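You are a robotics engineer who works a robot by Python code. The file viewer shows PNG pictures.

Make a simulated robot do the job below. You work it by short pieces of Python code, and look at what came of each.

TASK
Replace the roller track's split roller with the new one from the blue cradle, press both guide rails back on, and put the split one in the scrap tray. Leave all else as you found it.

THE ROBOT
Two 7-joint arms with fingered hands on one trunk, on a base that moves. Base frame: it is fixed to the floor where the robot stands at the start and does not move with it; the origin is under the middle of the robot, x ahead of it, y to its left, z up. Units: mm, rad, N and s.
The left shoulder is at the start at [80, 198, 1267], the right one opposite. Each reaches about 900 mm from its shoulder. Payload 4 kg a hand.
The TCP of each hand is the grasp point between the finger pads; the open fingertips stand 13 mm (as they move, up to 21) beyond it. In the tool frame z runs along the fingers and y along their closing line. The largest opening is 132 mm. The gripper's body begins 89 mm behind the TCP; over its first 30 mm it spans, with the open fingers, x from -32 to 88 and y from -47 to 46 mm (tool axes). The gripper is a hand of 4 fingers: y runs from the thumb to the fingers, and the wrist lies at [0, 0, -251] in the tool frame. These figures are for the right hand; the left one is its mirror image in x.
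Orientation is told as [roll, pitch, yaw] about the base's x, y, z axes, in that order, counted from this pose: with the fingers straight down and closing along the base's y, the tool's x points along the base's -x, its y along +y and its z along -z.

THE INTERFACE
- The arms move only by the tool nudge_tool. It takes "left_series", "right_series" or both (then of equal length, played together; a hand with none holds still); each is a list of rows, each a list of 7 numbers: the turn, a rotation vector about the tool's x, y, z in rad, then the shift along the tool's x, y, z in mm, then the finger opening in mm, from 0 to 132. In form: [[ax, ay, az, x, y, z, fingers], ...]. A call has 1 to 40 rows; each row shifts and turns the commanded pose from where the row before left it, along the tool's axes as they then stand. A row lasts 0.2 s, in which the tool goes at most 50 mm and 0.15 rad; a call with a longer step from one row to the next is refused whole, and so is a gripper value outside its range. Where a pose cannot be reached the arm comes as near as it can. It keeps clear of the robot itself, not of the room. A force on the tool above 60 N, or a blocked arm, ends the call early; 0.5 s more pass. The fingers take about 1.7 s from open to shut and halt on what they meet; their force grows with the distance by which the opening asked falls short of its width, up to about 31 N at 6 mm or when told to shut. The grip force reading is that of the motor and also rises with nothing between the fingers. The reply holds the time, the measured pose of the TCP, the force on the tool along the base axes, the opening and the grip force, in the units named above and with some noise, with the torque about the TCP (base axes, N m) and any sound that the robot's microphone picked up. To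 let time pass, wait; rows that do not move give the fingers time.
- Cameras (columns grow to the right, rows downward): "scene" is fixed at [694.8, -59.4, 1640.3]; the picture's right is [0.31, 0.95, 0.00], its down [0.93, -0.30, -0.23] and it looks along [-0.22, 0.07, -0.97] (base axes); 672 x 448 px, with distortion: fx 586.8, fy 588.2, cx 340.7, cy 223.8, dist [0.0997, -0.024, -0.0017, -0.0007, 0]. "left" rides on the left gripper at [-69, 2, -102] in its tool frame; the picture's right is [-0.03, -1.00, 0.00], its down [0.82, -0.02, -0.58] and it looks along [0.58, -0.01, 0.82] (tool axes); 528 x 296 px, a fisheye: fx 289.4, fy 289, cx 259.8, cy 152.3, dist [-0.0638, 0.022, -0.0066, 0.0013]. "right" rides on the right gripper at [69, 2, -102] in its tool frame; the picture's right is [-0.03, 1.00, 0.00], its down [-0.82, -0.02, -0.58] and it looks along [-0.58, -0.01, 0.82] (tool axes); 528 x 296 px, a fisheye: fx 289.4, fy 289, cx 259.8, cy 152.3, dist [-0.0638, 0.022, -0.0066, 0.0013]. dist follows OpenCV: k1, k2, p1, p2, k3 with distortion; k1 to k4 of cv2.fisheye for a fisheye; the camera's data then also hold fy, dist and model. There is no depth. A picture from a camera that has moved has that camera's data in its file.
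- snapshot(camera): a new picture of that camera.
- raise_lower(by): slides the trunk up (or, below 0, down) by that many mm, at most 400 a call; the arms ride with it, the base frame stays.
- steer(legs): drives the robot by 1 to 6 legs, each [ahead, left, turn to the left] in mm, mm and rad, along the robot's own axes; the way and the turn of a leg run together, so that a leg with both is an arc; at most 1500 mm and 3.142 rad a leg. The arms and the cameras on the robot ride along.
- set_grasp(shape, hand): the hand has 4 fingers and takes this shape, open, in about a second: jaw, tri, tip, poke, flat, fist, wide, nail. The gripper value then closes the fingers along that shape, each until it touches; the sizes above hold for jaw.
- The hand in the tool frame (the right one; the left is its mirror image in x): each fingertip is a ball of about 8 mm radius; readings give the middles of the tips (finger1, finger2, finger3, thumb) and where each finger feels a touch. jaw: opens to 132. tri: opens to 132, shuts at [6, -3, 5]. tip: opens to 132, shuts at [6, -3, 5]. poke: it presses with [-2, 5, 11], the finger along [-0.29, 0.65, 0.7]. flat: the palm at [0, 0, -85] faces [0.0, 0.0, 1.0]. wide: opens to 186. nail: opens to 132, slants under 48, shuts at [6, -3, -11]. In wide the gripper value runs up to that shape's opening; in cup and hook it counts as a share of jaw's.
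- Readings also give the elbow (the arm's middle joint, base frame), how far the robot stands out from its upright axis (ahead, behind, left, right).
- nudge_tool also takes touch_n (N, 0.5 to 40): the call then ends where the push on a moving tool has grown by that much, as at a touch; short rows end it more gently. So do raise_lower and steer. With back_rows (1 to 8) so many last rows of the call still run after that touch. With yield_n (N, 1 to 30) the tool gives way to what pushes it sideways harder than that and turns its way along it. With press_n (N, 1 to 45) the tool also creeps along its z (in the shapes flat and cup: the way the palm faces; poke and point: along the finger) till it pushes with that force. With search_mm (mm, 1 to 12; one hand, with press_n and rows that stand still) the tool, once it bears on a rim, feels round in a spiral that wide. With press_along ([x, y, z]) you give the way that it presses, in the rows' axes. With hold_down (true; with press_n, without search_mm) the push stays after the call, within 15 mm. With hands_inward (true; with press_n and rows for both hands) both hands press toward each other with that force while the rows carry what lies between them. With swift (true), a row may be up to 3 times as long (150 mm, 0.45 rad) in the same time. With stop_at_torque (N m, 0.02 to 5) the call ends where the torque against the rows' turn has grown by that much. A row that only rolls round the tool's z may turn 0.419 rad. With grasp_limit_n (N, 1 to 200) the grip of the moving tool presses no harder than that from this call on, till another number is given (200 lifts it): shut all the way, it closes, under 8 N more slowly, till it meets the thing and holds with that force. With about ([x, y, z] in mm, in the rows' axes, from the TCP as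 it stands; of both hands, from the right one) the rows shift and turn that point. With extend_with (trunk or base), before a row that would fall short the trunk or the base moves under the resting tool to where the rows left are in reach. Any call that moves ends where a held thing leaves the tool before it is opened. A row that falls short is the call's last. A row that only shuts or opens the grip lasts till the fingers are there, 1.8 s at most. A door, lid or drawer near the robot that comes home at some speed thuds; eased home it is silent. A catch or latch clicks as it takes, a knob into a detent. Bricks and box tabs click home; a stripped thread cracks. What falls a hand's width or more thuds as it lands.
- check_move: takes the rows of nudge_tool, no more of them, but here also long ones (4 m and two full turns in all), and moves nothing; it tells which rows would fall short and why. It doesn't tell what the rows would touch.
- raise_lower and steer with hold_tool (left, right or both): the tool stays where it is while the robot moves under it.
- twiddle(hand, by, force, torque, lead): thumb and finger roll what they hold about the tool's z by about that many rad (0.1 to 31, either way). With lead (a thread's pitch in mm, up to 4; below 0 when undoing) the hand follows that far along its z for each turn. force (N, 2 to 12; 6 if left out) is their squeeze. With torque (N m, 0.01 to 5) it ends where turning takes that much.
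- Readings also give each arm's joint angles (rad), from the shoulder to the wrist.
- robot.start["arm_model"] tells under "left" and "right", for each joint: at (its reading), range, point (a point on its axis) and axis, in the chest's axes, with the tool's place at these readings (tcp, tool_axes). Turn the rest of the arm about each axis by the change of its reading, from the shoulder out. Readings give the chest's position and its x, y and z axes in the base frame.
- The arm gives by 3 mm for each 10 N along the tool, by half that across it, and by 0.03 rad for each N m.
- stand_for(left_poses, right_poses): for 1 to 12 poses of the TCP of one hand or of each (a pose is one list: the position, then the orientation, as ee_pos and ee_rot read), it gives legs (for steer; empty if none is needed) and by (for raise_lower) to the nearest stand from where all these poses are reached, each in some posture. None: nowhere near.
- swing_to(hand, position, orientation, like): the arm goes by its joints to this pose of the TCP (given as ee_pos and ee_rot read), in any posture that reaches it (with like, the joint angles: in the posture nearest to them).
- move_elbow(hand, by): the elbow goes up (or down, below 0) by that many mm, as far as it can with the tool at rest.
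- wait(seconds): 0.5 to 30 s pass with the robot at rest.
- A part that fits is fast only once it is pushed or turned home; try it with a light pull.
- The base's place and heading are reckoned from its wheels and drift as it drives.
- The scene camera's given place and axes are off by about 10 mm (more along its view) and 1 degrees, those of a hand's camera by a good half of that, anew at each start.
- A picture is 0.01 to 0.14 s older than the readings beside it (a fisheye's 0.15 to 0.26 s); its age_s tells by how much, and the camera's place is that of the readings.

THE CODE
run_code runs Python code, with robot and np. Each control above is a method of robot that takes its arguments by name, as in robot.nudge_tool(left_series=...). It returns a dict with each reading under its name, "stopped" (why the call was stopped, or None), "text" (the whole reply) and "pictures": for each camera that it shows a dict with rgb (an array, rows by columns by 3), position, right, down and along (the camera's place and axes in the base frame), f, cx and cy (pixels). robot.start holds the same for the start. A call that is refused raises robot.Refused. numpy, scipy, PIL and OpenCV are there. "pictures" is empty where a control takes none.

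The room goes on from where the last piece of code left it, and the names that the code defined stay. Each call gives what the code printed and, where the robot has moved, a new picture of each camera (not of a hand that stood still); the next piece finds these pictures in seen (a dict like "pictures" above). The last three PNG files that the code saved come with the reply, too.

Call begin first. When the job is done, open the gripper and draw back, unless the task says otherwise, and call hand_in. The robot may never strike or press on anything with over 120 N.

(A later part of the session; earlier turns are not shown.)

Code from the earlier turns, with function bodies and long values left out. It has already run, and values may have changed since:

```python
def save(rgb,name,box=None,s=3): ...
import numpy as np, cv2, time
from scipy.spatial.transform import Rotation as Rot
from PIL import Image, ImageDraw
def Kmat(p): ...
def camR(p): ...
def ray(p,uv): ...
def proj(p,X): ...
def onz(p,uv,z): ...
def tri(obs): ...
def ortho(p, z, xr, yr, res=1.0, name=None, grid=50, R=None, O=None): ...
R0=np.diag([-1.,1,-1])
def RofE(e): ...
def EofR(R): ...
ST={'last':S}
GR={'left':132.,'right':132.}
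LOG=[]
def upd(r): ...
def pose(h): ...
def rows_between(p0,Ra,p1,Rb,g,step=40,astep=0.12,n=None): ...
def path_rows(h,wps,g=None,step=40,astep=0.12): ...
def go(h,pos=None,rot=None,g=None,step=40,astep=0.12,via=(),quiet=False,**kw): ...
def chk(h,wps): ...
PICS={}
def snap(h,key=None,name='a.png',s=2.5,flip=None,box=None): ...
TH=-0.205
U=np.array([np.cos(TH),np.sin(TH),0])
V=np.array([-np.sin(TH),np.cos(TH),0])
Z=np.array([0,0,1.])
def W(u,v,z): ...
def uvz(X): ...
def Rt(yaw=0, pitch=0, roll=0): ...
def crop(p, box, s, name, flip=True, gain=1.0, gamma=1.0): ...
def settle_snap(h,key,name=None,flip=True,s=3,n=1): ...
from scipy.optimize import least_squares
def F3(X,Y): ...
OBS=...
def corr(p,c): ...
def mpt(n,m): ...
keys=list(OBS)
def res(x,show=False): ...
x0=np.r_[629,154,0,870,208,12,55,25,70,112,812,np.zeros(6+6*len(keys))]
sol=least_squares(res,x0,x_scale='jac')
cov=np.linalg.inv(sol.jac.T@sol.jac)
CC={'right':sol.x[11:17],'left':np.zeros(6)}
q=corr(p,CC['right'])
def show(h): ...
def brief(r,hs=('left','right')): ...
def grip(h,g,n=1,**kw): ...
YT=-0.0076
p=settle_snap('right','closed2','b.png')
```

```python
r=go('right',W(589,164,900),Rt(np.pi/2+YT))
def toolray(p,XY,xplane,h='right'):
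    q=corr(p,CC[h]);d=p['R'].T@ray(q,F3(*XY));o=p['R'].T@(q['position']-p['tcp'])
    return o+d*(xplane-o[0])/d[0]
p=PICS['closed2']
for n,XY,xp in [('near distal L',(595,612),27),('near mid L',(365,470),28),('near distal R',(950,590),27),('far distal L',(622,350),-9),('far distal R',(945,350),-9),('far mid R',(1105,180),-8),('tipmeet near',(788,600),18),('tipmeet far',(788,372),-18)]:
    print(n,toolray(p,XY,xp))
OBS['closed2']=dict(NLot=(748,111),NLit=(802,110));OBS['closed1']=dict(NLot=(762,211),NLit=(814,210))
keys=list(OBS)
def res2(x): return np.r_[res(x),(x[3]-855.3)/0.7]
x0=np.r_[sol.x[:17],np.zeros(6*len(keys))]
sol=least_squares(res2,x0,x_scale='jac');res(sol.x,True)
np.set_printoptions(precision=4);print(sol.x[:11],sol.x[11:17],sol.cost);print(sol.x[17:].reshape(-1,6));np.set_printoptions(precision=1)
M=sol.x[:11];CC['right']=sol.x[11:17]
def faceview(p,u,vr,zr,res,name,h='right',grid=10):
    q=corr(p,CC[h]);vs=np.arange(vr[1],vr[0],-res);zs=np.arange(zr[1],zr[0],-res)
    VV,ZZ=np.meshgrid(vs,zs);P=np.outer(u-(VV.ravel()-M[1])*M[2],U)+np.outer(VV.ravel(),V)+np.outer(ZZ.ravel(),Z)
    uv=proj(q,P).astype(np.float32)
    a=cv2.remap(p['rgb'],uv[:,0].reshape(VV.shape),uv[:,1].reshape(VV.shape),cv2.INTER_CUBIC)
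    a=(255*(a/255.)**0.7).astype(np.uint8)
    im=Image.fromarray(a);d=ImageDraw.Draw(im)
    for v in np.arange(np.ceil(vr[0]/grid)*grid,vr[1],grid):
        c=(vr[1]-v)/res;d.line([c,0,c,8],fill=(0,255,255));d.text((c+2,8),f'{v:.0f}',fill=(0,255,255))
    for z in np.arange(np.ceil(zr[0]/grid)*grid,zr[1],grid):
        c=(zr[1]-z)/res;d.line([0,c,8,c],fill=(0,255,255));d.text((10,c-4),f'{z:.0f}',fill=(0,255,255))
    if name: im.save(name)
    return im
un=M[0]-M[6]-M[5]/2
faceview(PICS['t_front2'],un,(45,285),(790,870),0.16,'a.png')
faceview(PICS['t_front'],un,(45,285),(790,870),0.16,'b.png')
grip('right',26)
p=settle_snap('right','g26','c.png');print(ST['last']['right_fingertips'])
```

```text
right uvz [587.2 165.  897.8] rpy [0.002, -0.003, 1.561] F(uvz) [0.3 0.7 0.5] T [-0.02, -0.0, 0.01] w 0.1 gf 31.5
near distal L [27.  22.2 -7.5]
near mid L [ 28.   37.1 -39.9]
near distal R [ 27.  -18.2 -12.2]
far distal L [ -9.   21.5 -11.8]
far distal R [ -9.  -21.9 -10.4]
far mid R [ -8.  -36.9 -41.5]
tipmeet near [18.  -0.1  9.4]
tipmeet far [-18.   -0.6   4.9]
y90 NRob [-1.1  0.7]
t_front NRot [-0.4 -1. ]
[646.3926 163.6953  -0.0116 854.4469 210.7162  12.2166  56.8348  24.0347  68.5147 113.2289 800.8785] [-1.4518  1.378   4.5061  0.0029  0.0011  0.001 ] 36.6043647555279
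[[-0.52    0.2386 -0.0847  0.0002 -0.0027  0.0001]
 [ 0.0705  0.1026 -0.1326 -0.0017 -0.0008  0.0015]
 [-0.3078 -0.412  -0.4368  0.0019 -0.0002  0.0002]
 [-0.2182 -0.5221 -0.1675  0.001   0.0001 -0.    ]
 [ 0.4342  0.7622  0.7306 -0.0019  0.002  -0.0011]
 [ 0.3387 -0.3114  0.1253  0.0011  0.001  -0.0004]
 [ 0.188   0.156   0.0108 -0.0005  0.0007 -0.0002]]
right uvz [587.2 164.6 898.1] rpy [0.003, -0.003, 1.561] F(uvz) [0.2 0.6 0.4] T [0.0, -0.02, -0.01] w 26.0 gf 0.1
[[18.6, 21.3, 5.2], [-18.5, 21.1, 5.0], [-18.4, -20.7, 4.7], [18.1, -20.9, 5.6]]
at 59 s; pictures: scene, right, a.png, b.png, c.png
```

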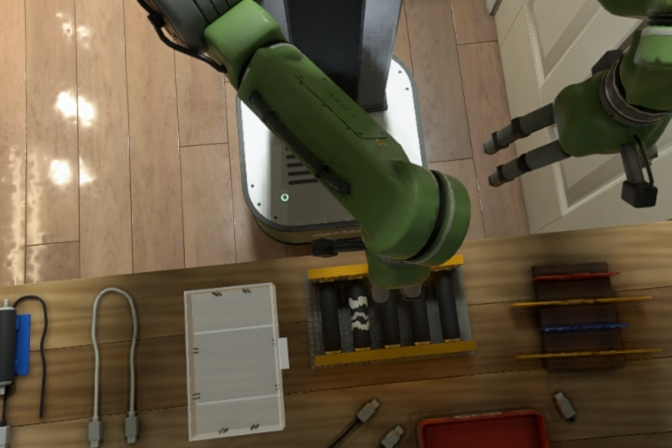

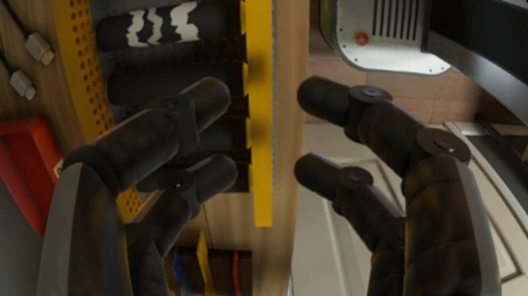

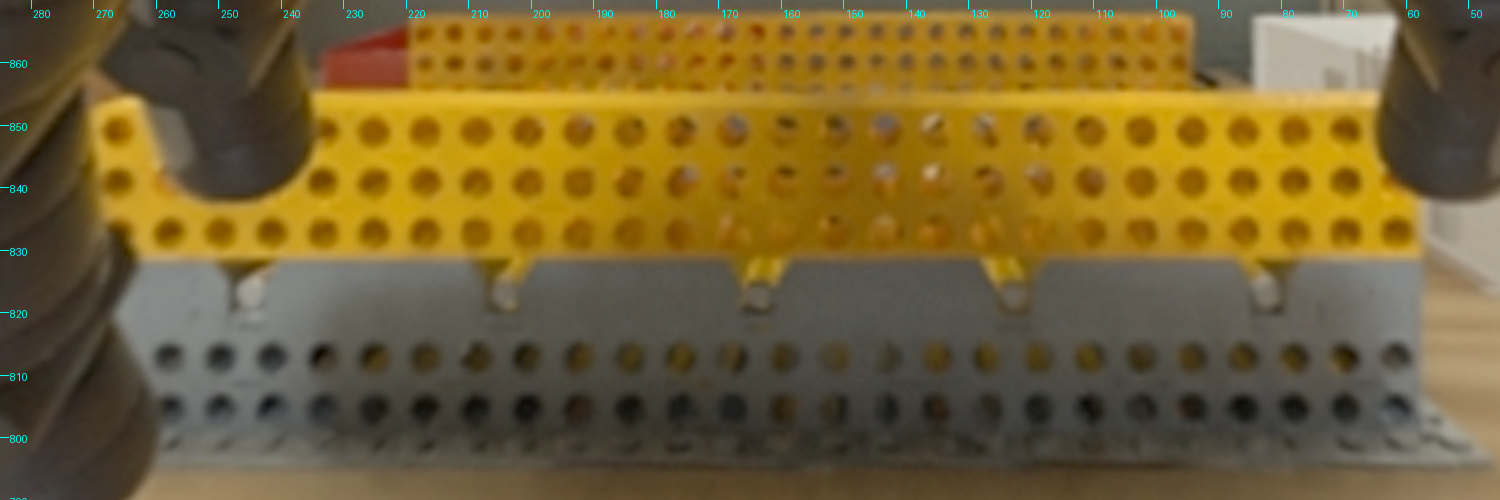

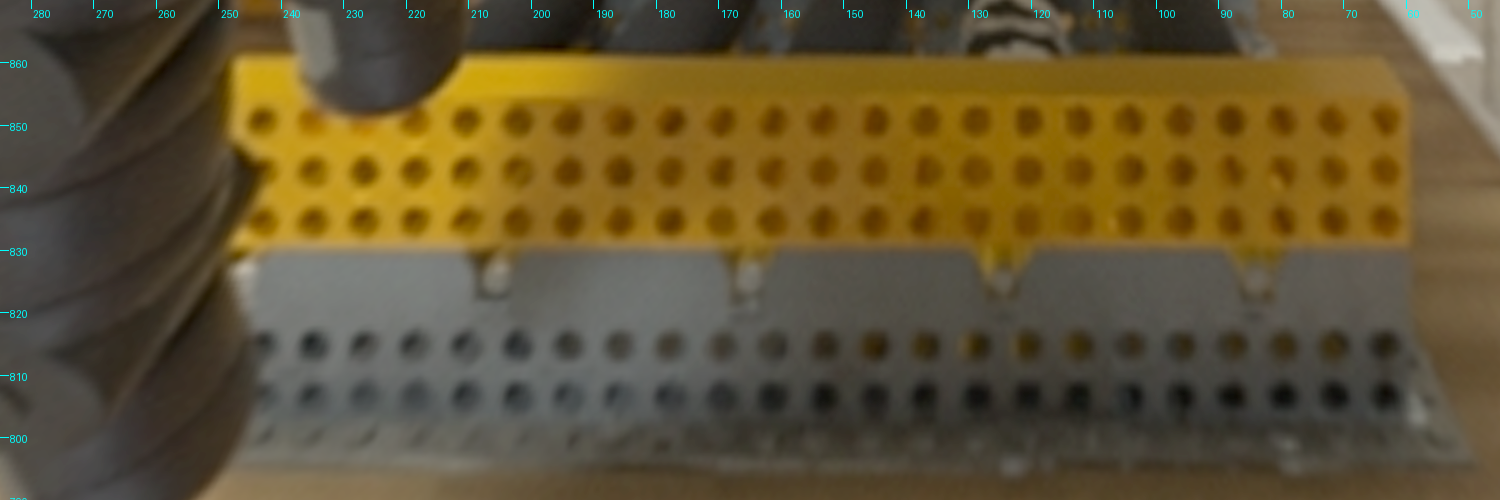

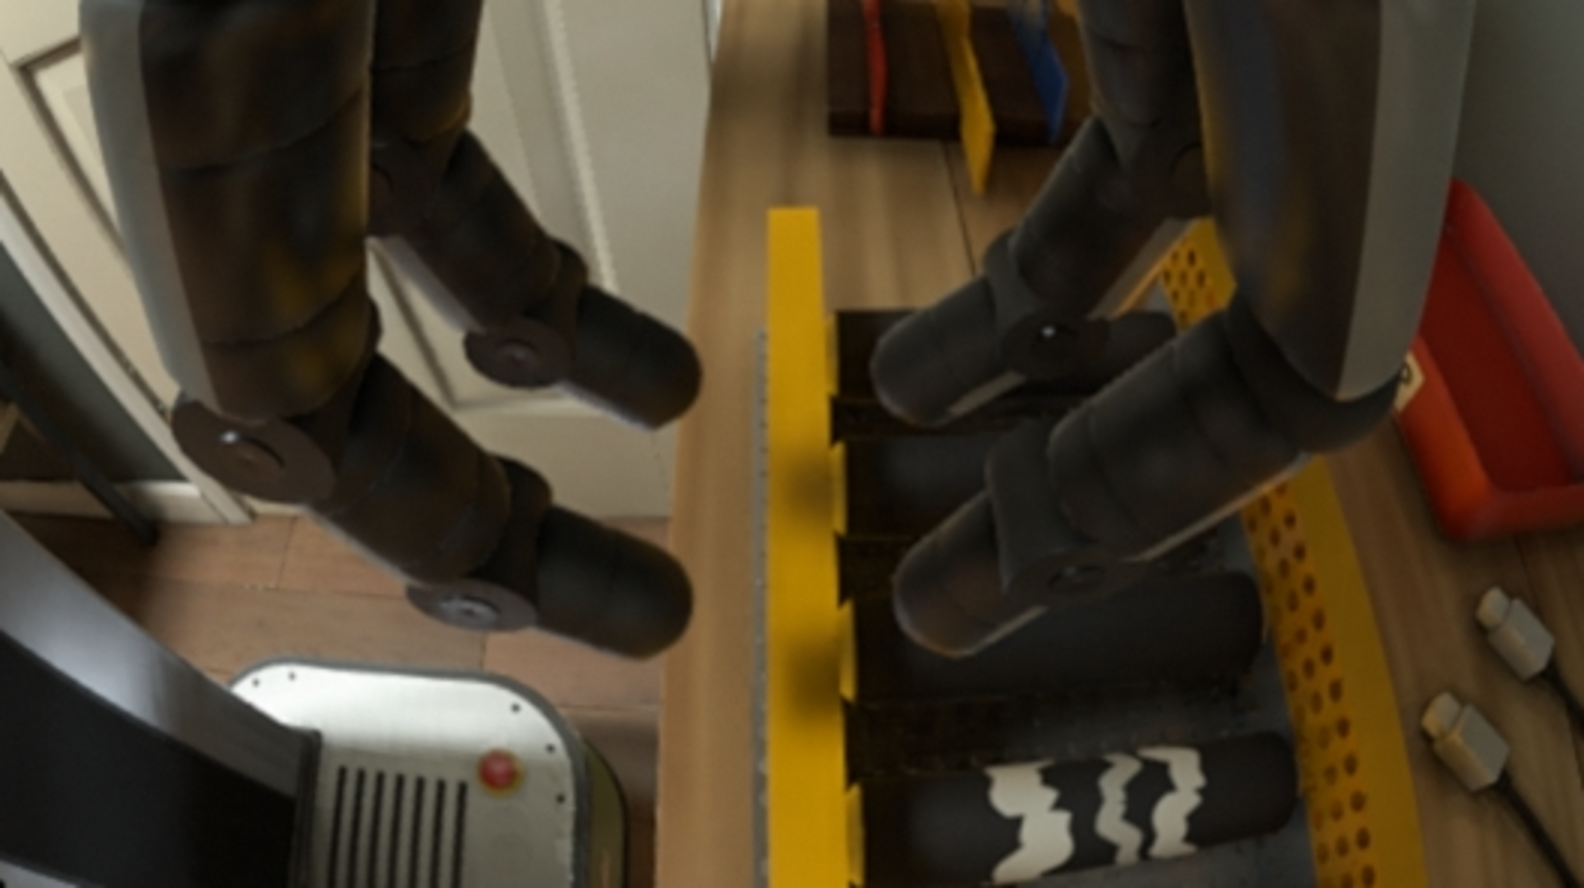

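```python
def res3(x): return np.r_[res(x),(x[3]-855.3)/0.8,(x[4]-208)/0.2,(x[5]-12)/0.2,(x[7]-24)/0.2]
sol=least_squares(res3,sol.x,x_scale='jac');res(sol.x,True)
np.set_printoptions(precision=4);print(sol.x[:11],sol.x[11:17],sol.cost);print(sol.x[17:].reshape(-1,6));np.set_printoptions(precision=1)
M=sol.x[:11].copy();CC['right']=sol.x[11:17].copy()
def TK(a,b,z):  # track frame: a across (away from robot), b along (left)
    y=M[2];return W(M[0]+a*np.cos(y)-b*np.sin(y),M[1]+a*np.sin(y)+b*np.cos(y),z)
def tk(X):
    q=uvz(X);y=M[2];du=q[...,0]-M[0];dv=q[...,1]-M[1]
    return np.stack([du*np.cos(y)+dv*np.sin(y),-du*np.sin(y)+dv*np.cos(y),q[...,2]],-1)
def RK(yaw=0,pitch=0,roll=0): return Rot.from_euler('z',M[2]).as_matrix()@Rt(yaw,pitch,roll)
def show(h):
    r=ST['last'];p,R=pose(h)
    e=Rot.from_matrix(Rot.from_euler('z',-TH-M[2]).as_matrix()@R@R0.T).as_euler('xyz')
    f=r.get(h+'_mean force',r[h+'_wrist_force'])
    print(h,'abz',tk(p),'rpy',np.round(e,3).tolist(),'F',uvz(f),'T',np.round(uvz(r[h+'_ft_torque']),2).tolist(),'w',r[h+'_grip_width'],'gf',r[h+'_grip_force'])
def servo(h,pos,R,tol=0.4,atol=0.003,n=5,quiet=False,**kw):
    for i in range(n):
        upd(robot.wait(seconds=0.5))
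        p,Rm=pose(h);e=np.linalg.norm(pos-p);a=np.linalg.norm(Rot.from_matrix(Rm.T@R).as_rotvec())
        if e<tol and a<atol: break
        if i==n-1: break
        r=go(h,pos,R,quiet=True,step=20,**kw)
        if r['stopped']: print(r['stopped']);break
    if not quiet: print('servo',i,round(e,2),round(a,4),end=' ');show(h)
HA=M[6]
RR=RK(np.pi/2)
go('right',TK(-HA,0,880),RR,g=30)
servo('right',TK(-HA,0,880),RR)
go('right',TK(-HA,0,847),RR,step=5,touch_n=4)
servo('right',TK(-HA,0,847),RR)
p=settle_snap('right','N_pre','a.png')
```

```text
y90 NRob [-1.2  0.6]
t_front NRot [-0.4 -0.9]
[646.1635 163.482   -0.0099 854.1894 208.0616  12.0273  56.1269  23.9083  67.6477 111.8109 801.2311] [-1.7174  1.2972  7.4153  0.0029  0.0024  0.0002] 38.492791371614366
[[-0.573   0.2905  0.0063  0.     -0.0028 -0.0002]
 [ 0.0768  0.2984  0.1136 -0.0021 -0.0008  0.0013]
 [-0.113  -0.6521 -0.7364  0.0024  0.0005  0.    ]
 [-0.0397 -0.4223 -0.1231  0.0008  0.0006 -0.0001]
 [ 0.4043  0.8508  0.6215 -0.0022  0.0019 -0.0007]
 [ 0.203  -0.3079  0.1262  0.0011  0.0006 -0.0003]
 [ 0.0243 -0.0441  0.0659  0.0002  0.0001 -0.    ]]
right abz [-56.   -2.  879.9] rpy [0.003, -0.001, 1.571] F [ 0.4  0.2 -0.2] T [0.01, 0.01, -0.02] w 30.3 gf 0.1
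servo 4 0.28 0.0043 right abz [-56.3  -0.2 880.1] rpy [0.004, 0.001, 1.572] F [-0.   0.5 -0.1] T [-0.01, -0.02, 0.04] w 30.3 gf 0.0
right abz [-57.1   0.5 848. ] rpy [-0.006, -0.005, 1.573] F [1.  0.6 0.5] T [0.03, -0.03, 0.01] w 30.4 gf 0.0
servo 4 1.12 0.0102 right abz [-55.1  -0.2 847.5] rpy [-0.007, 0.002, 1.578] F [0.  0.2 0.5] T [0.05, -0.03, 0.0] w 30.4 gf 0.0
at 71 s; pictures: scene, right, a.png
```

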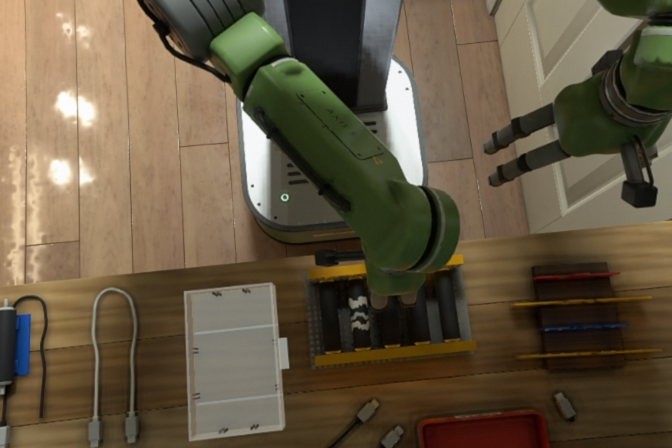

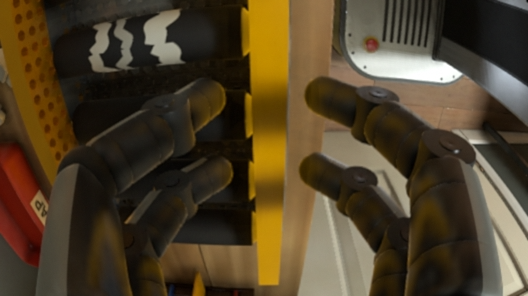

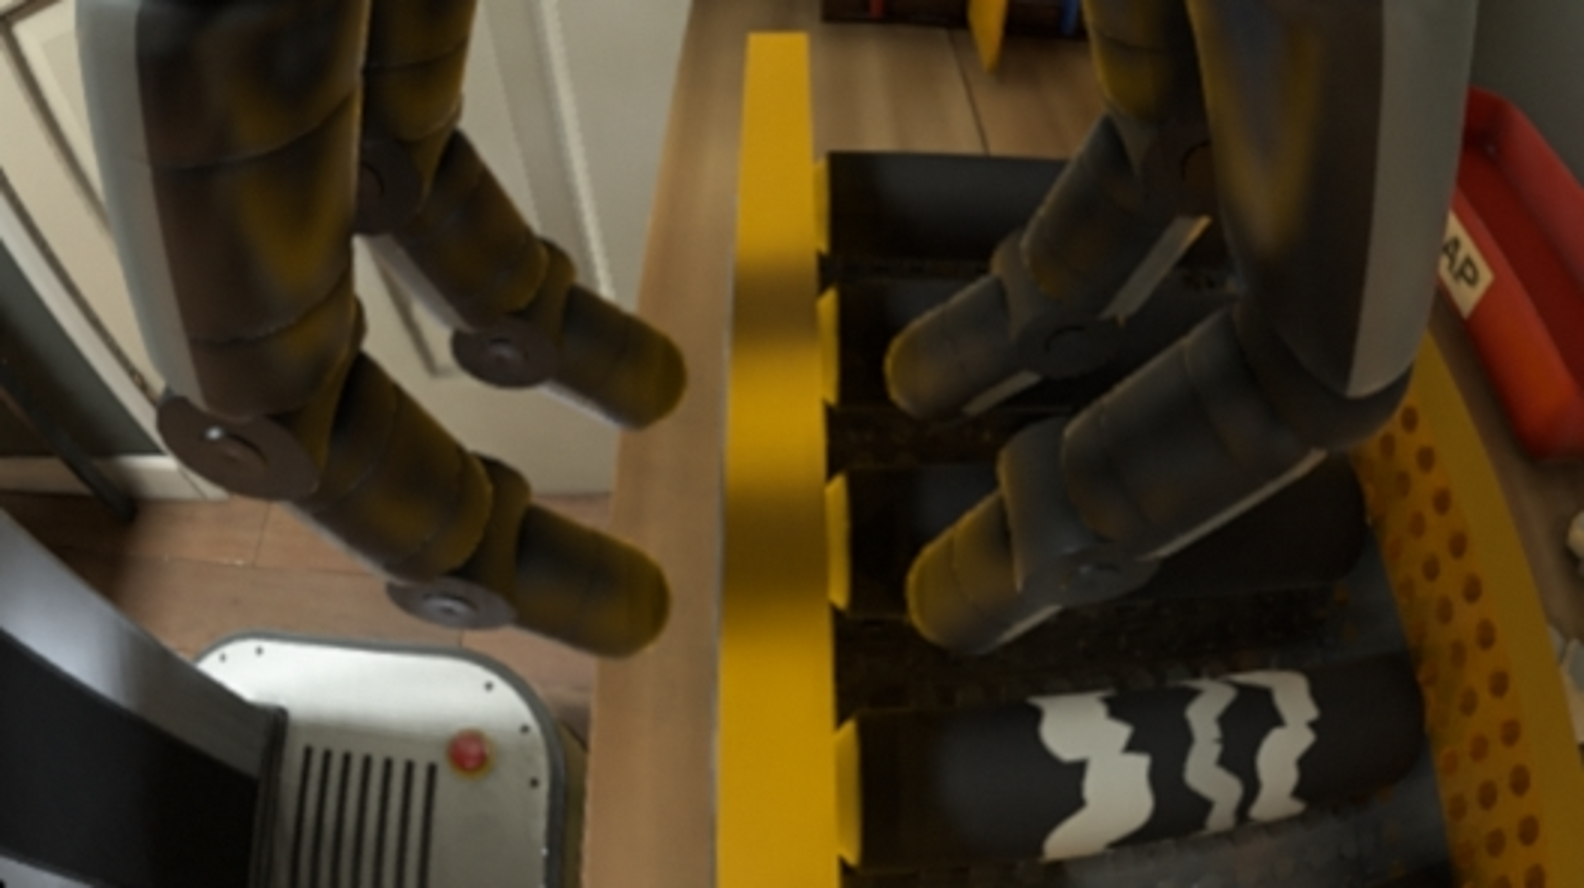

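```python
KU=lambda: (TK(1,0,0)-TK(0,0,0),TK(0,1,0)-TK(0,0,0))
def dvec(a,b,z): return TK(a,b,z)-TK(0,0,0)
def step(h,a=0,b=0,z=0,rot=(0,0,0),n=1,hold=0,g=None,quiet=False,**kw):
    # relative move in track axes; rot = rotation vector in track axes
    if g is not None: GR[h]=g
    p,R=pose(h);d=R.T@dvec(a,b,z)/n;rv=R.T@dvec(*rot)/n
    rows=[[*map(float,rv),*map(float,d),float(GR[h])]]*n+[[0,0,0,0,0,0,float(GR[h])]]*hold
    r=upd(robot.nudge_tool(**{h+'_series':rows},**kw))
    if not quiet: brief(r,(h,))
    return r
for i in range(3): upd(robot.wait(seconds=0.5));show('right')
for d in [0,0,-0.5,-0.5,-0.5,-0.5,0.5,0.5,0.5,0.5]:
    print(d,end=' ');step('right',a=d,hold=3)
```

```text
right abz [-55.2  -0.2 847.5] rpy [-0.007, 0.002, 1.578] F [-0.  -0.3 -0.3] T [0.01, -0.04, 0.0] w 30.4 gf 0.0
right abz [-55.2  -0.2 847.5] rpy [-0.007, 0.002, 1.578] F [-0.4  0.1  0.3] T [0.01, 0.01, 0.02] w 30.4 gf 0.2
right abz [-55.2  -0.2 847.5] rpy [-0.007, 0.002, 1.578] F [ 0.   0.2 -0. ] T [-0.03, 0.0, 0.0] w 30.4 gf 0.1
0 right abz [-55.2  -0.2 847.5] rpy [-0.007, 0.002, 1.578] F [0.1 0.1 0.3] T [-0.01, 0.03, -0.01] w 30.4 gf 0.0
0 right abz [-55.2  -0.2 847.5] rpy [-0.007, 0.002, 1.578] F [ 0.2 -0.   0. ] T [-0.03, 0.0, -0.03] w 30.4 gf 0.1
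-0.5 right abz [-55.2  -0.2 847.5] rpy [-0.007, 0.002, 1.578] F [ 0.1 -0.1  0. ] T [0.01, 0.04, -0.02] w 30.4 gf 0.1
-0.5 right abz [-56.5  -0.4 847.6] rpy [-0.007, 0.002, 1.578] F [ 0.5 -0.7 -0.1] T [0.01, 0.0, -0.03] w 30.4 gf 0.0
-0.5 right abz [-56.5  -0.4 847.6] rpy [-0.007, 0.002, 1.578] F [ 0.3 -0.2  0. ] T [-0.0, -0.04, 0.03] w 30.4 gf 0.1
-0.5 right abz [-58.4  -0.9 847.8] rpy [-0.007, 0.002, 1.578] F [0.4 0.2 0.3] T [0.02, 0.02, 0.01] w 30.4 gf 0.1
0.5 right abz [-58.3  -1.  847.7] rpy [-0.007, 0.002, 1.578] F [ 0.1  0.  -0.1] T [-0.02, 0.04, 0.01] w 30.4 gf 0.1
0.5 right abz [-58.   -0.5 847.5] rpy [-0.007, 0.002, 1.578] F [-0.  -0.3 -0.1] T [0.01, -0.01, -0.01] w 30.4 gf 0.0
0.5 right abz [-58.   -0.5 847.5] rpy [-0.007, 0.002, 1.578] F [-0.  -0.1 -0.2] T [-0.0, -0.03, 0.01] w 30.4 gf 0.0
0.5 right abz [-55.9  -0.9 847.7] rpy [-0.007, 0.002, 1.578] F [ 0.3  0.1 -0.1] T [-0.01, -0.04, 0.01] w 30.4 gf 0.1
at 82 s; pictures: scene
```

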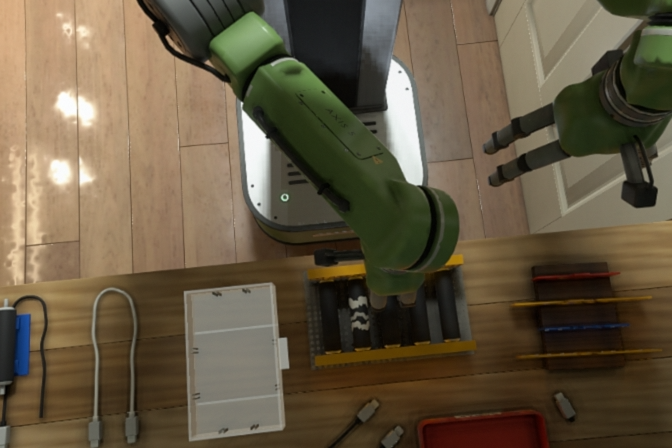

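```python
step('right',a=-0.5,hold=2)
grip('right',0)
upd(robot.wait(seconds=0.5));show('right');print(ST['last']['right_fingertips'])
pN=settle_snap('right','N_grip','a.png')
for i in range(3):
    step('right',z=1.5,n=2,hold=3)
p=settle_snap('right','N_pull','b.png')
```

```text
right abz [-55.9  -0.9 847.7] rpy [-0.007, 0.002, 1.578] F [ 0.2 -0.2  0.3] T [-0.0, -0.04, 0.01] w 30.4 gf 0.0
right abz [-56.9  -0.8 847.7] rpy [-0.007, 0.001, 1.579] F [0.2 0.1 0.2] T [0.05, -0.01, 0.04] w 8.9 gf 31.6
   > right_touch: [[18.2, 7.9, 4.3], [-17.9, 7.7, 3.6], [-18.0, -5.9, 4.4], [17.8, -4.4, 4.1]]
right abz [-57.   -0.8 847.7] rpy [-0.007, 0.001, 1.579] F [ 2.7 -1.4 -0.9] T [0.06, 0.02, 0.03] w 8.9 gf 31.3
[[17.9, 12.4, 4.3], [-17.7, 12.0, 3.1], [-18.3, -8.8, 4.0], [18.1, -9.2, 3.7]]
right abz [-56.3  -1.4 850.8] rpy [-0.007, 0.002, 1.579] F [ 1.1 -2.  -0. ] T [-0.03, -0.01, 0.07] w 9.0 gf 31.2
   > right_touch: [[17.1, 7.8, 4.2], [-17.8, 7.6, 4.1], [-17.7, -4.3, 3.9], [17.8, -5.6, 3.7]]
   > heard: pop
right abz [-56.5   0.1 850.6] rpy [-0.007, 0.004, 1.579] F [ 1.  -2.1 -1.4] T [-0.06, -0.02, 0.04] w 9.0 gf 30.9
   > right_touch: [[17.7, 8.2, 4.3], [-17.9, 8.7, 4.0], [-18.0, -4.7, 4.3], [18.2, -5.4, 4.2]]
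right abz [-56.5   0.8 854. ] rpy [-0.007, 0.002, 1.579] F [ 0.1 -0.   0. ] T [-0.0, 0.01, 0.01] w 9.0 gf 30.6
   > right_touch: [[17.5, 7.9, 3.6], [-18.7, 8.1, 4.5], [-17.5, -4.4, 4.2], [18.1, -4.9, 4.3]]
at 90 s; pictures: scene, right, a.png, b.png
```

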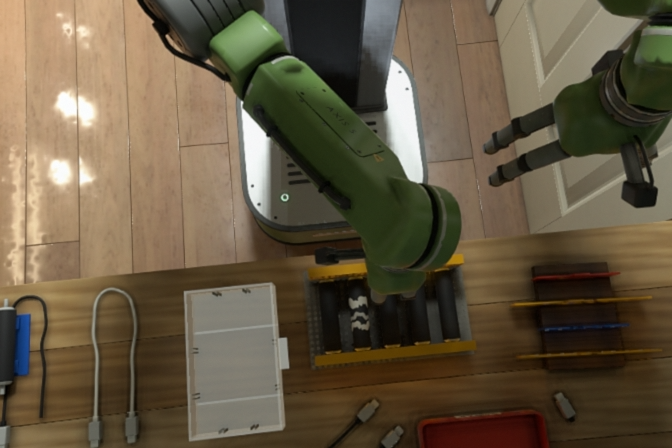

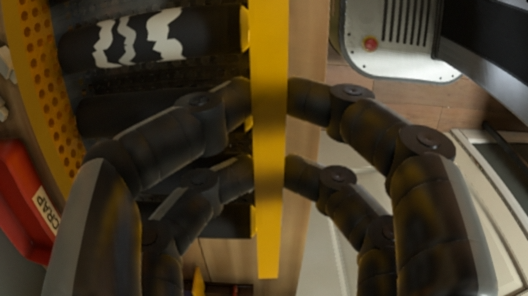

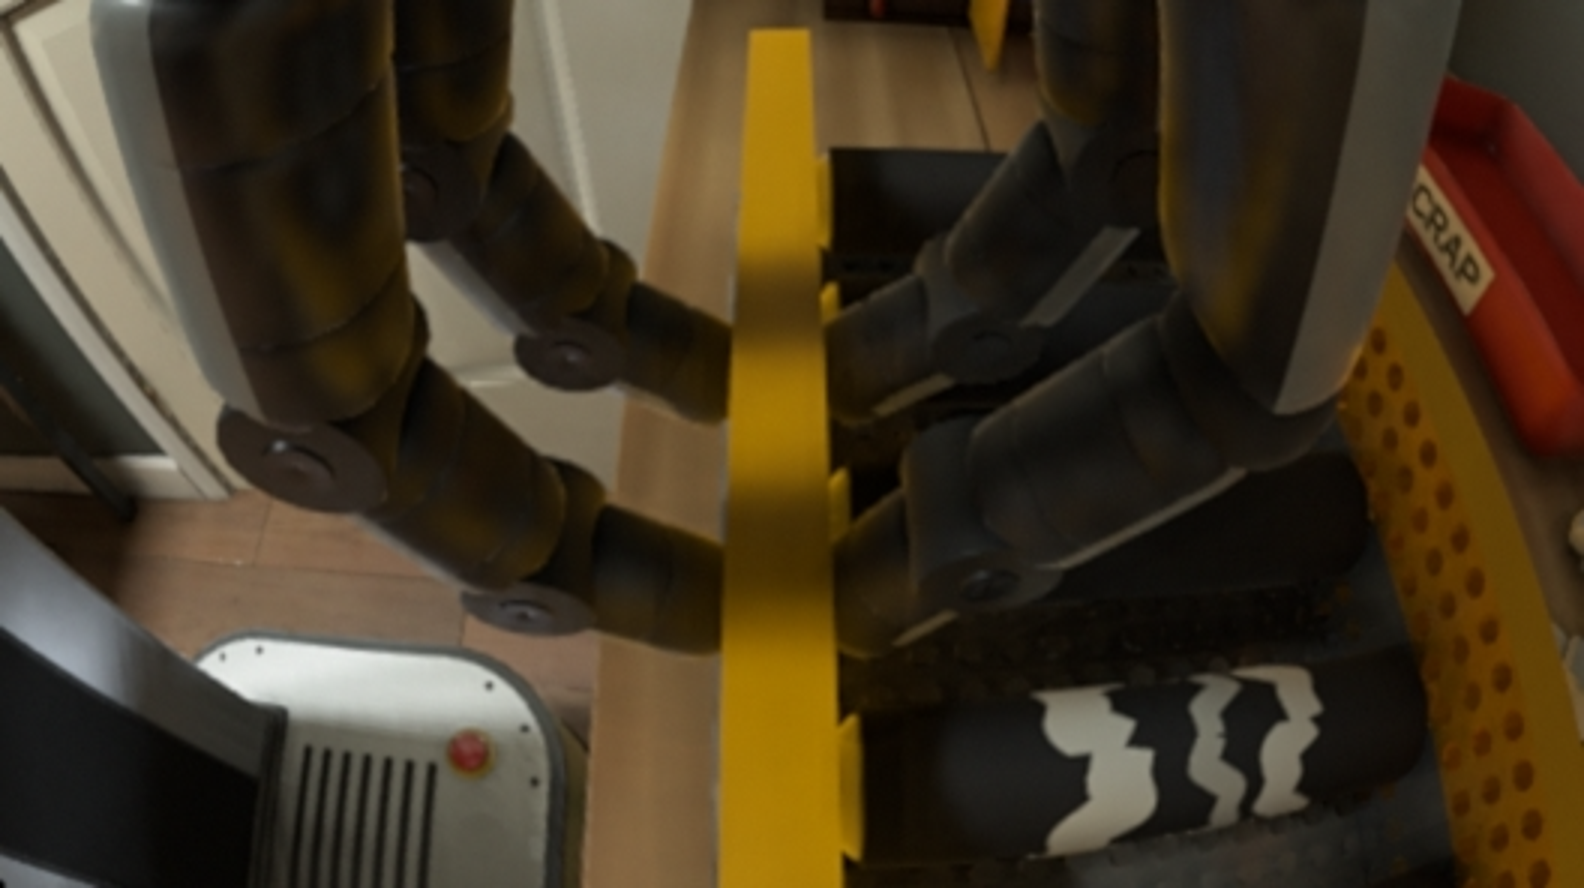

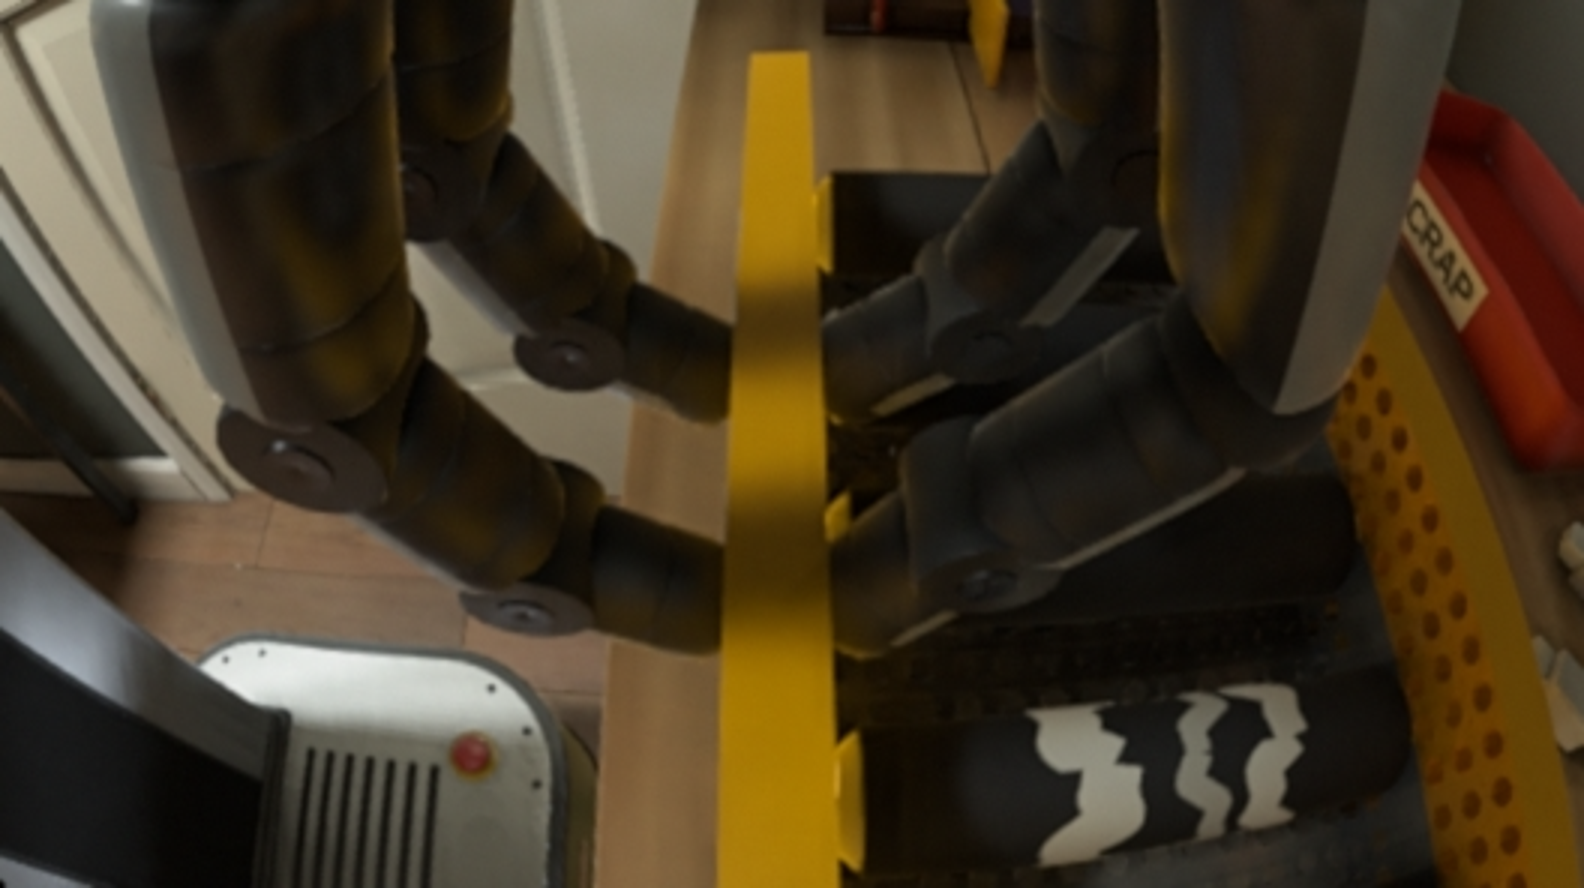

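```python
def yel(p):
    a=p['rgb'].astype(float);return (a[...,0]+a[...,1])/2-a[...,2]
def edges_row(p,row,c0=235,c1=300):
    y=yel(p)[row-1:row+2].mean(0);g=np.gradient(y)
    i=c0+np.argmax(g[c0:268]);j=268+np.argmin(g[268:c1])
    def sub(k,s):
        w=np.clip(s*g[k-2:k+3],0,None);return (w*np.arange(k-2,k+3)).sum()/w.sum()
    return sub(i,1),sub(j,-1)
for row in (5,25,60,130,200,240,270):
    out=[]
    for k in ('N_pre','N_grip','N_pull'):
        a,b=edges_row(PICS[k],row);out.append('%.2f %.2f w=%.2f'%(a,b,b-a))
    print(row,out)
print(LOG[-4][-900:])
chk('left',[(TK(-130,230,1000),RK(np.pi/2)),(TK(-130,200,960),RK(np.pi*0.8)),(TK(-125,130,870),RK(np.pi*0.85,-0.5))])
```

```text
5 ['247.52 288.14 w=40.62', '246.51 287.67 w=41.16', '247.58 288.10 w=40.52']
25 ['240.98 287.94 w=46.95', '240.11 287.22 w=47.10', '239.47 287.93 w=48.46']
60 ['249.26 287.63 w=38.36', '248.30 286.89 w=38.59', '249.28 287.27 w=37.99']
130 ['245.23 285.47 w=40.24', '244.37 284.45 w=40.08', '244.01 284.64 w=40.64']
200 ['254.82 282.05 w=27.23', '248.17 281.22 w=33.05', '254.31 281.60 w=27.29']
240 ['251.47 280.81 w=29.34', '251.02 279.98 w=28.96', '256.68 279.74 w=23.06']
270 ['257.96 278.97 w=21.01', '257.12 278.12 w=21.00', '257.86 277.82 w=19.96']
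elbow: [284.3, 272.3, 1166.2]
right_ee_pos: [610.6, 39.2, 850.8]
right_ee_rot: [-0.007, 0.002, 1.364]
right_wrist_force: [1.0, -2.8, 0.8]
right_mean force: [0.69, -2.16, -0.04]
right_ft_torque: [-0.03, 0.0, 0.07]
right_grip_width: 9.0
right_grip_force: 31.2
right_shape: jaw
right_fingertips: [[17.9, 12.4, 4.3], [-17.7, 12.0, 3.1], [-18.3, -8.8, 4.0], [18.1, -9.2, 3.7]]
right_touch: [[17.1, 7.8, 4.2], [-17.8, 7.6, 4.1], [-17.7, -4.3, 3.9], [17.8, -5.6, 3.7]]
right_joint angles: [-0.607, -0.182, 0.845, 1.051, 2.41, 2.112, -0.122]
right_elbow: [322.4, -75.6, 1093.8]
right joints allow a turn about the tool's z of: [3.142, -2.967]
trunk travel left (down, up): [-779.0, 61.0]
robot x, y, heading: [194.4, 91.9, -0.215]
stands out: [474.0, 275.0, 308.0, 296.0]
chest position: [194.4, 93.5, 1369.9]
chest axes: [[0.9776, -0.2107, -0.0014], [0.2107, 0.9776, -0.0003], [0.0014, 0.0, 1.0]]
heard: pop
left hand would fall short: row 1, 2, 3, 4, 5, 6, 7, 8, 9, 10, 11, 12 (row 1: the arm would meet the robot's body; short by 7.0 mm and 0.227 rad; another posture of the arm reaches the last pose; with extend_with the robot looks for a place from which the rows are in reach)
left fingertips at the last pose, as now bent (base frame): [[520.0, 134.0, 841.0], [544.0, 112.0, 856.0], [630.0, 228.0, 889.0], [606.0, 250.0, 873.0]]
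at 90 s; pictures: scene
```

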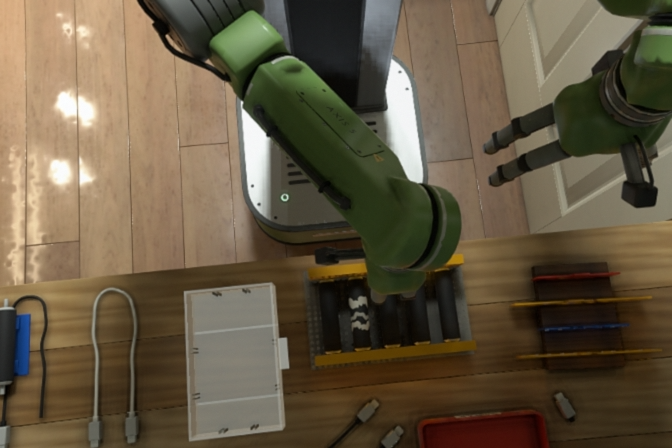

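```python
show('left')
for wps in ([(TK(-60,300,1020),RK(0)),(TK(-60,300,1020),RK(np.pi/2)),(TK(-110,200,930),RK(np.pi*0.7,0)),(TK(-110,150,880),RK(np.pi*0.75,-0.3,-0.3))],
            [(TK(-60,300,1020),RK(0)),(TK(-60,300,1020),RK(np.pi/2)),(TK(-110,200,930),RK(np.pi*0.7,0)),(TK(-130,130,870),RK(np.pi*0.8,-0.45,-0.3))]):
    chk('left',wps)
```

```text
left abz [-137.4  188.7 1019.9] rpy [-0.001, 0.003, 0.002] F [0.3 0.1 0.4] T [0.02, 0.01, -0.02] w 131.9 gf 0.1
left hand would fall short: row 1, 2, 3, 4, 5, 6, 7, 8, 9, 10, 11 (row 1: the arm would meet the robot's body; short by 68.0 mm and 0.0 rad; another posture of the arm reaches the last pose; with extend_with the robot looks for a place from which the rows are in reach)
left fingertips at the last pose, as now bent (base frame): [[520.0, 173.0, 866.0], [537.0, 145.0, 881.0], [665.0, 219.0, 883.0], [648.0, 247.0, 868.0]]
left hand would fall short: row 1, 2, 3, 4, 5, 6, 7, 8, 9, 10, 11, 13 (row 1: the arm would meet the robot's body; short by 68.0 mm and 0.0 rad; the last pose is in reach with the trunk moved by -150.0 mm; with extend_with the robot looks for a place from which the rows are in reach)
left fingertips at the last pose, as now bent (base frame): [[502.0, 147.0, 853.0], [521.0, 122.0, 871.0], [637.0, 214.0, 877.0], [618.0, 239.0, 859.0]]
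at 90 s; pictures: scene
```

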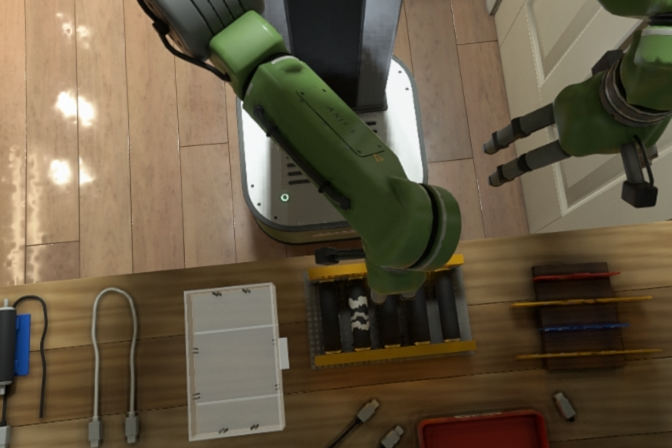

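```python
def chk(h,wps,st=40,ast=0.15):
    rows=path_rows(h,wps,None,st,ast)
    if len(rows)>40: rows=path_rows(h,wps,None,100,0.3)
    r=robot.check_move(**{h+'_series':rows}); print(len(rows),r['text'].split('\n')[0][:330]); return r
for t in [(-60,189,1020),(-100,189,980),(-137,189,960),(-60,150,1020),(0,220,1020),(-137,230,1020)]:
    print(t,end=' ');chk('left',[(TK(*t),RK(0))],20)
print(ST['last']['left_joint angles'])
```

```text
(-60, 189, 1020) 4 every row is in reach
(-100, 189, 980) 3 every row is in reach
(-137, 189, 960) 3 every row is in reach
(-60, 150, 1020) 5 every row is in reach
(0, 220, 1020) 8 left hand would fall short: row 1, 2, 3, 4, 5, 6, 7, 8 (row 1: the arm would meet the robot's body; short by 9.0 mm and 0.0 rad; another posture of the arm reaches the last pose; with extend_with the robot looks for a place from which the rows are in reach)
(-137, 230, 1020) 3 left hand would fall short: row 1, 2, 3 (row 1: the arm would meet the robot's body; short by 14.0 mm and 0.0 rad; no clear posture reaches the last pose from here; it does with the base 0.0 mm ahead and 100.0 to the left; it does with the tool turned by [0.262, -0.052, 0.0] rad about the base axes; with extend_with the robot lo
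[0.103, -1.077, 1.632, 1.482, 1.93, 2.772, -2.887]
at 90 s; pictures: scene
```

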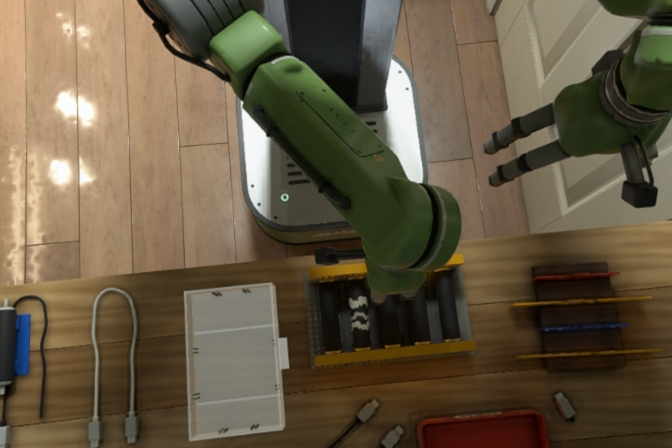

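```python
A=[(TK(-60,189,1020),RK(0)),(TK(-50,200,960),RK(0)),(TK(-50,200,960),RK(np.pi/2))]
chk('left',A)
for e in [(TK(-110,150,880),RK(np.pi*0.75,-0.3,-0.3)),(TK(-115,130,865),RK(np.pi*0.8,-0.45,-0.3)),(TK(-115,140,865),RK(np.pi*0.7,-0.45,-0.45)),(TK(-115,110,860),RK(np.pi*0.9,-0.6,-0.1))]:
    chk('left',A+[e]);print(pose('left')[0], e[1][:,2]@U,e[1][:,2]@V)
```

```text
15 every row is in reach
21 every row is in reach
[ 571.9  242.2 1019.9] 0.27936714965341625 -0.2983143793552404
22 left hand would fall short: row 21, 22 (row 21: joint 5 at its end (1 is at the shoulder); short by 3.0 mm and 0.017 rad; the last pose is in reach with the trunk moved by -100.0 mm; with extend_with the robot looks for a place from which the rows are in reach)
[ 571.9  242.2 1019.9] 0.41257776602060015 -0.2996397501020208
21 left hand would fall short: row 20, 21 (row 20: joint 5 at its end (1 is at the shoulder); short by 8.0 mm and 0.052 rad; another posture of the arm reaches the last pose; with extend_with the robot looks for a place from which the rows are in reach)
[ 571.9  242.2 1019.9] 0.38731662225470226 -0.43884064513956733
25 every row is in reach
[ 571.9  242.2 1019.9] 0.5608005700423987 -0.10541800825567757
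at 90 s; pictures: scene
```

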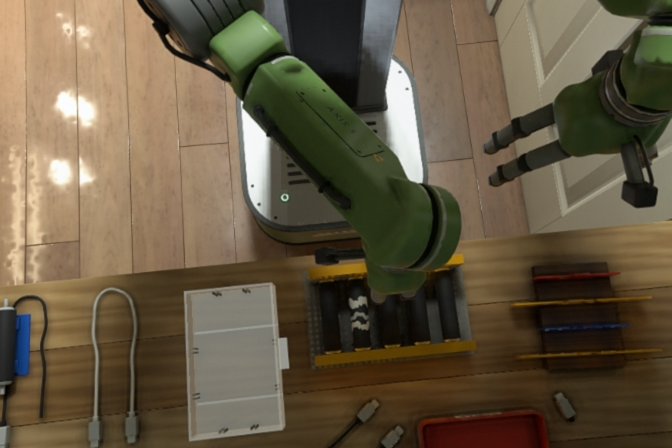

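```python
e=(TK(-122,100,862),RK(np.pi*0.9,-0.6,-0.1))
c=chk('left',A+[(TK(-120,150,920),RK(np.pi*0.8,-0.3,-0.1)),e])
if 'every row' in c['text']:
    r=go('left',e[0],e[1],via=A+[(TK(-120,150,920),RK(np.pi*0.8,-0.3,-0.1))],step=30)
    p=settle_snap('left','L1','a.png');show('right')
```

```text
25 every row is in reach
left abz [-120.6  100.3  861.9] rpy [-0.119, 0.592, 2.76] F [ 0.2 -0.4 -0.3] T [0.04, 0.01, 0.04] w 131.9 gf 0.1
   > right_touch: [[17.7, 8.8, 5.1], [-17.8, 7.5, 4.1], [-18.2, -5.3, 4.8], [17.8, -4.9, 3.3]]
right abz [-55.9   1.1 851.6] rpy [-0.007, 0.001, 1.579] F [ 1.4  1.  -0.2] T [0.03, -0.05, 0.04] w 9.0 gf 31.1
at 98 s; pictures: scene, left, a.png
```

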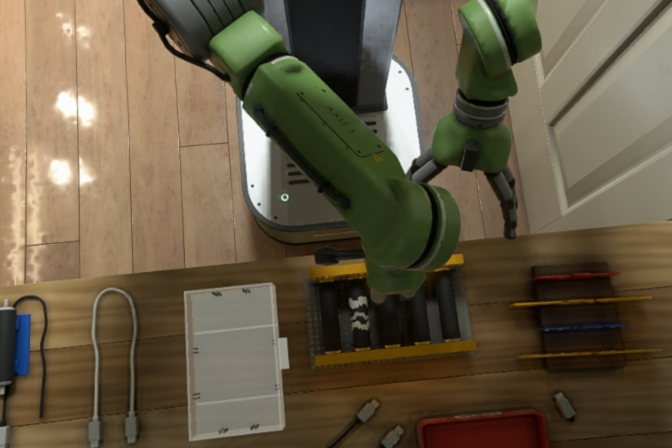

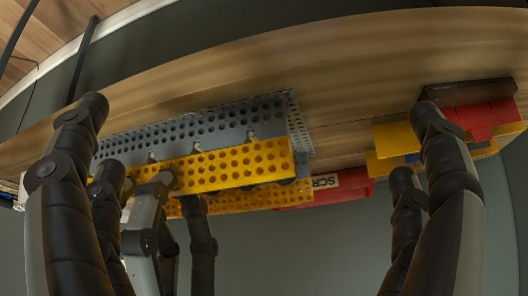

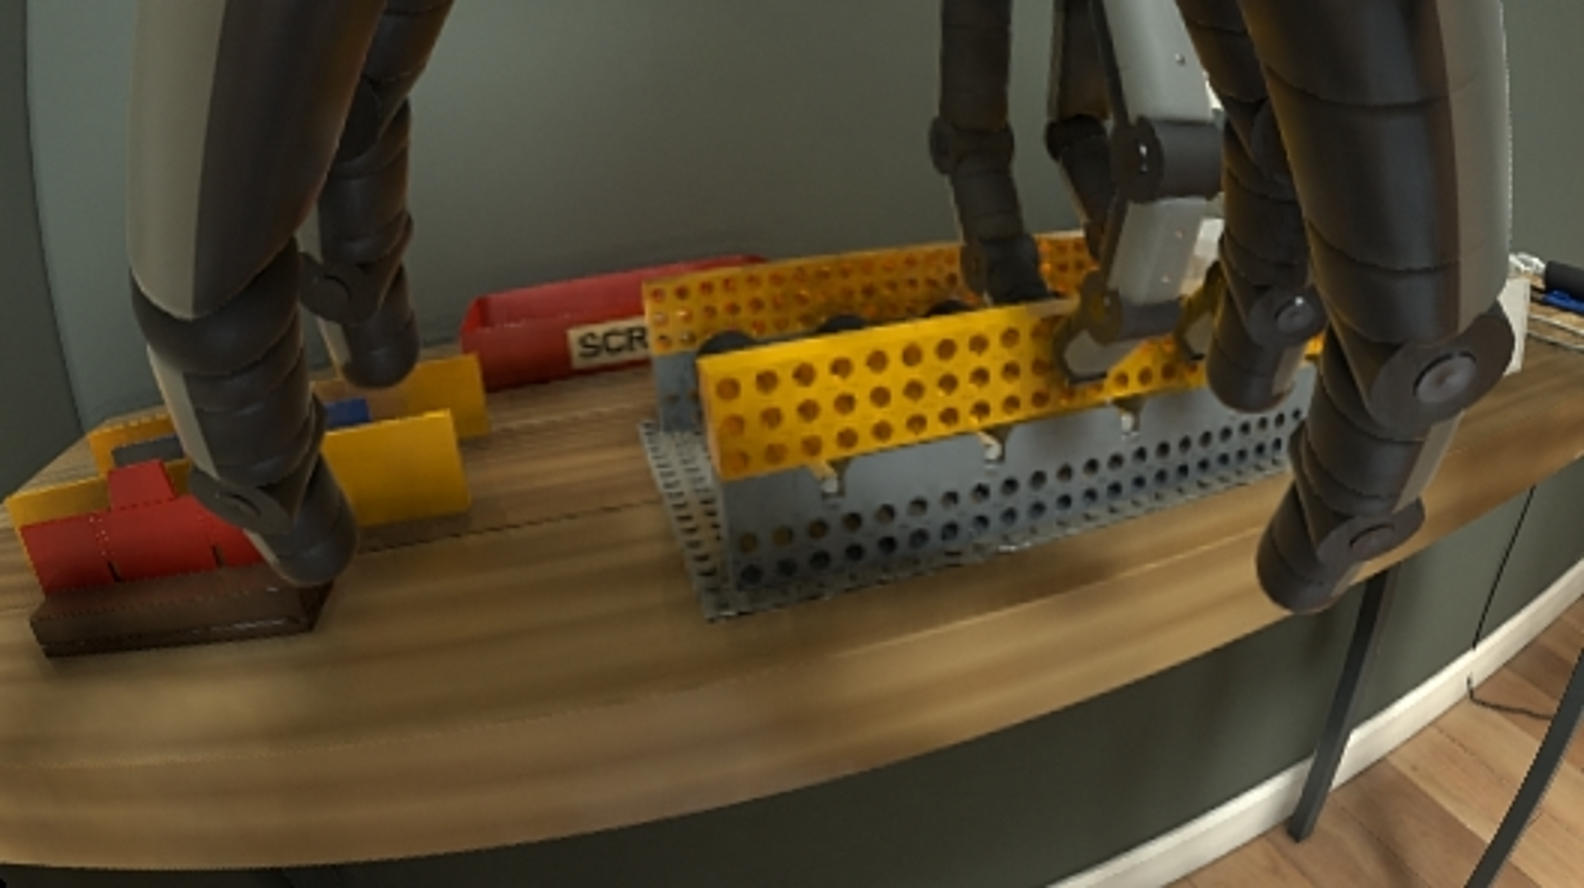

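```python
BOX=(200,70,460,215)
crop(PICS['L1'],BOX,6,'a.png',gamma=0.8)
for i in range(3): step('right',z=1.5,n=2,hold=3)
p=settle_snap('left','L2',None);crop(p,BOX,6,'b.png',gamma=0.8)
p=settle_snap('right','N_pull2','c.png');show('right')
```

```text
right abz [-56.    1.2 852. ] rpy [-0.007, 0.001, 1.579] F [ 1.5  1.4 -0.7] T [0.06, -0.04, 0.07] w 9.0 gf 31.4
   > right_touch: [[17.7, 8.1, 4.5], [-17.8, 6.9, 3.6], [-17.7, -4.8, 3.9], [17.8, -4.1, 3.7]]
right abz [-57.2   1.5 853.4] rpy [-0.007, 0.002, 1.578] F [ 0.3  1.8 -0.7] T [0.0, -0.05, -0.01] w 8.9 gf 31.1
   > right_touch: [[18.2, 7.9, 4.0], [-17.6, 7.4, 4.7], [-18.3, -5.7, 3.6], [16.9, -5.9, 3.4]]
right abz [-58.3   1.  855.8] rpy [-0.007, 0.002, 1.578] F [ 0.6  1.5 -1.2] T [-0.04, -0.03, -0.05] w 8.9 gf 31.2
   > right_touch: [[18.1, 8.2, 4.1], [-18.0, 7.1, 3.9], [-18.3, -5.2, 5.4], [17.8, -5.0, 3.8]]
right abz [-58.3   1.  855.8] rpy [-0.007, 0.002, 1.578] F [ 0.7  1.6 -1.2] T [-0.01, -0.01, -0.07] w 8.9 gf 31.7
at 102 s; pictures: scene, right, a.png, b.png, c.png
```

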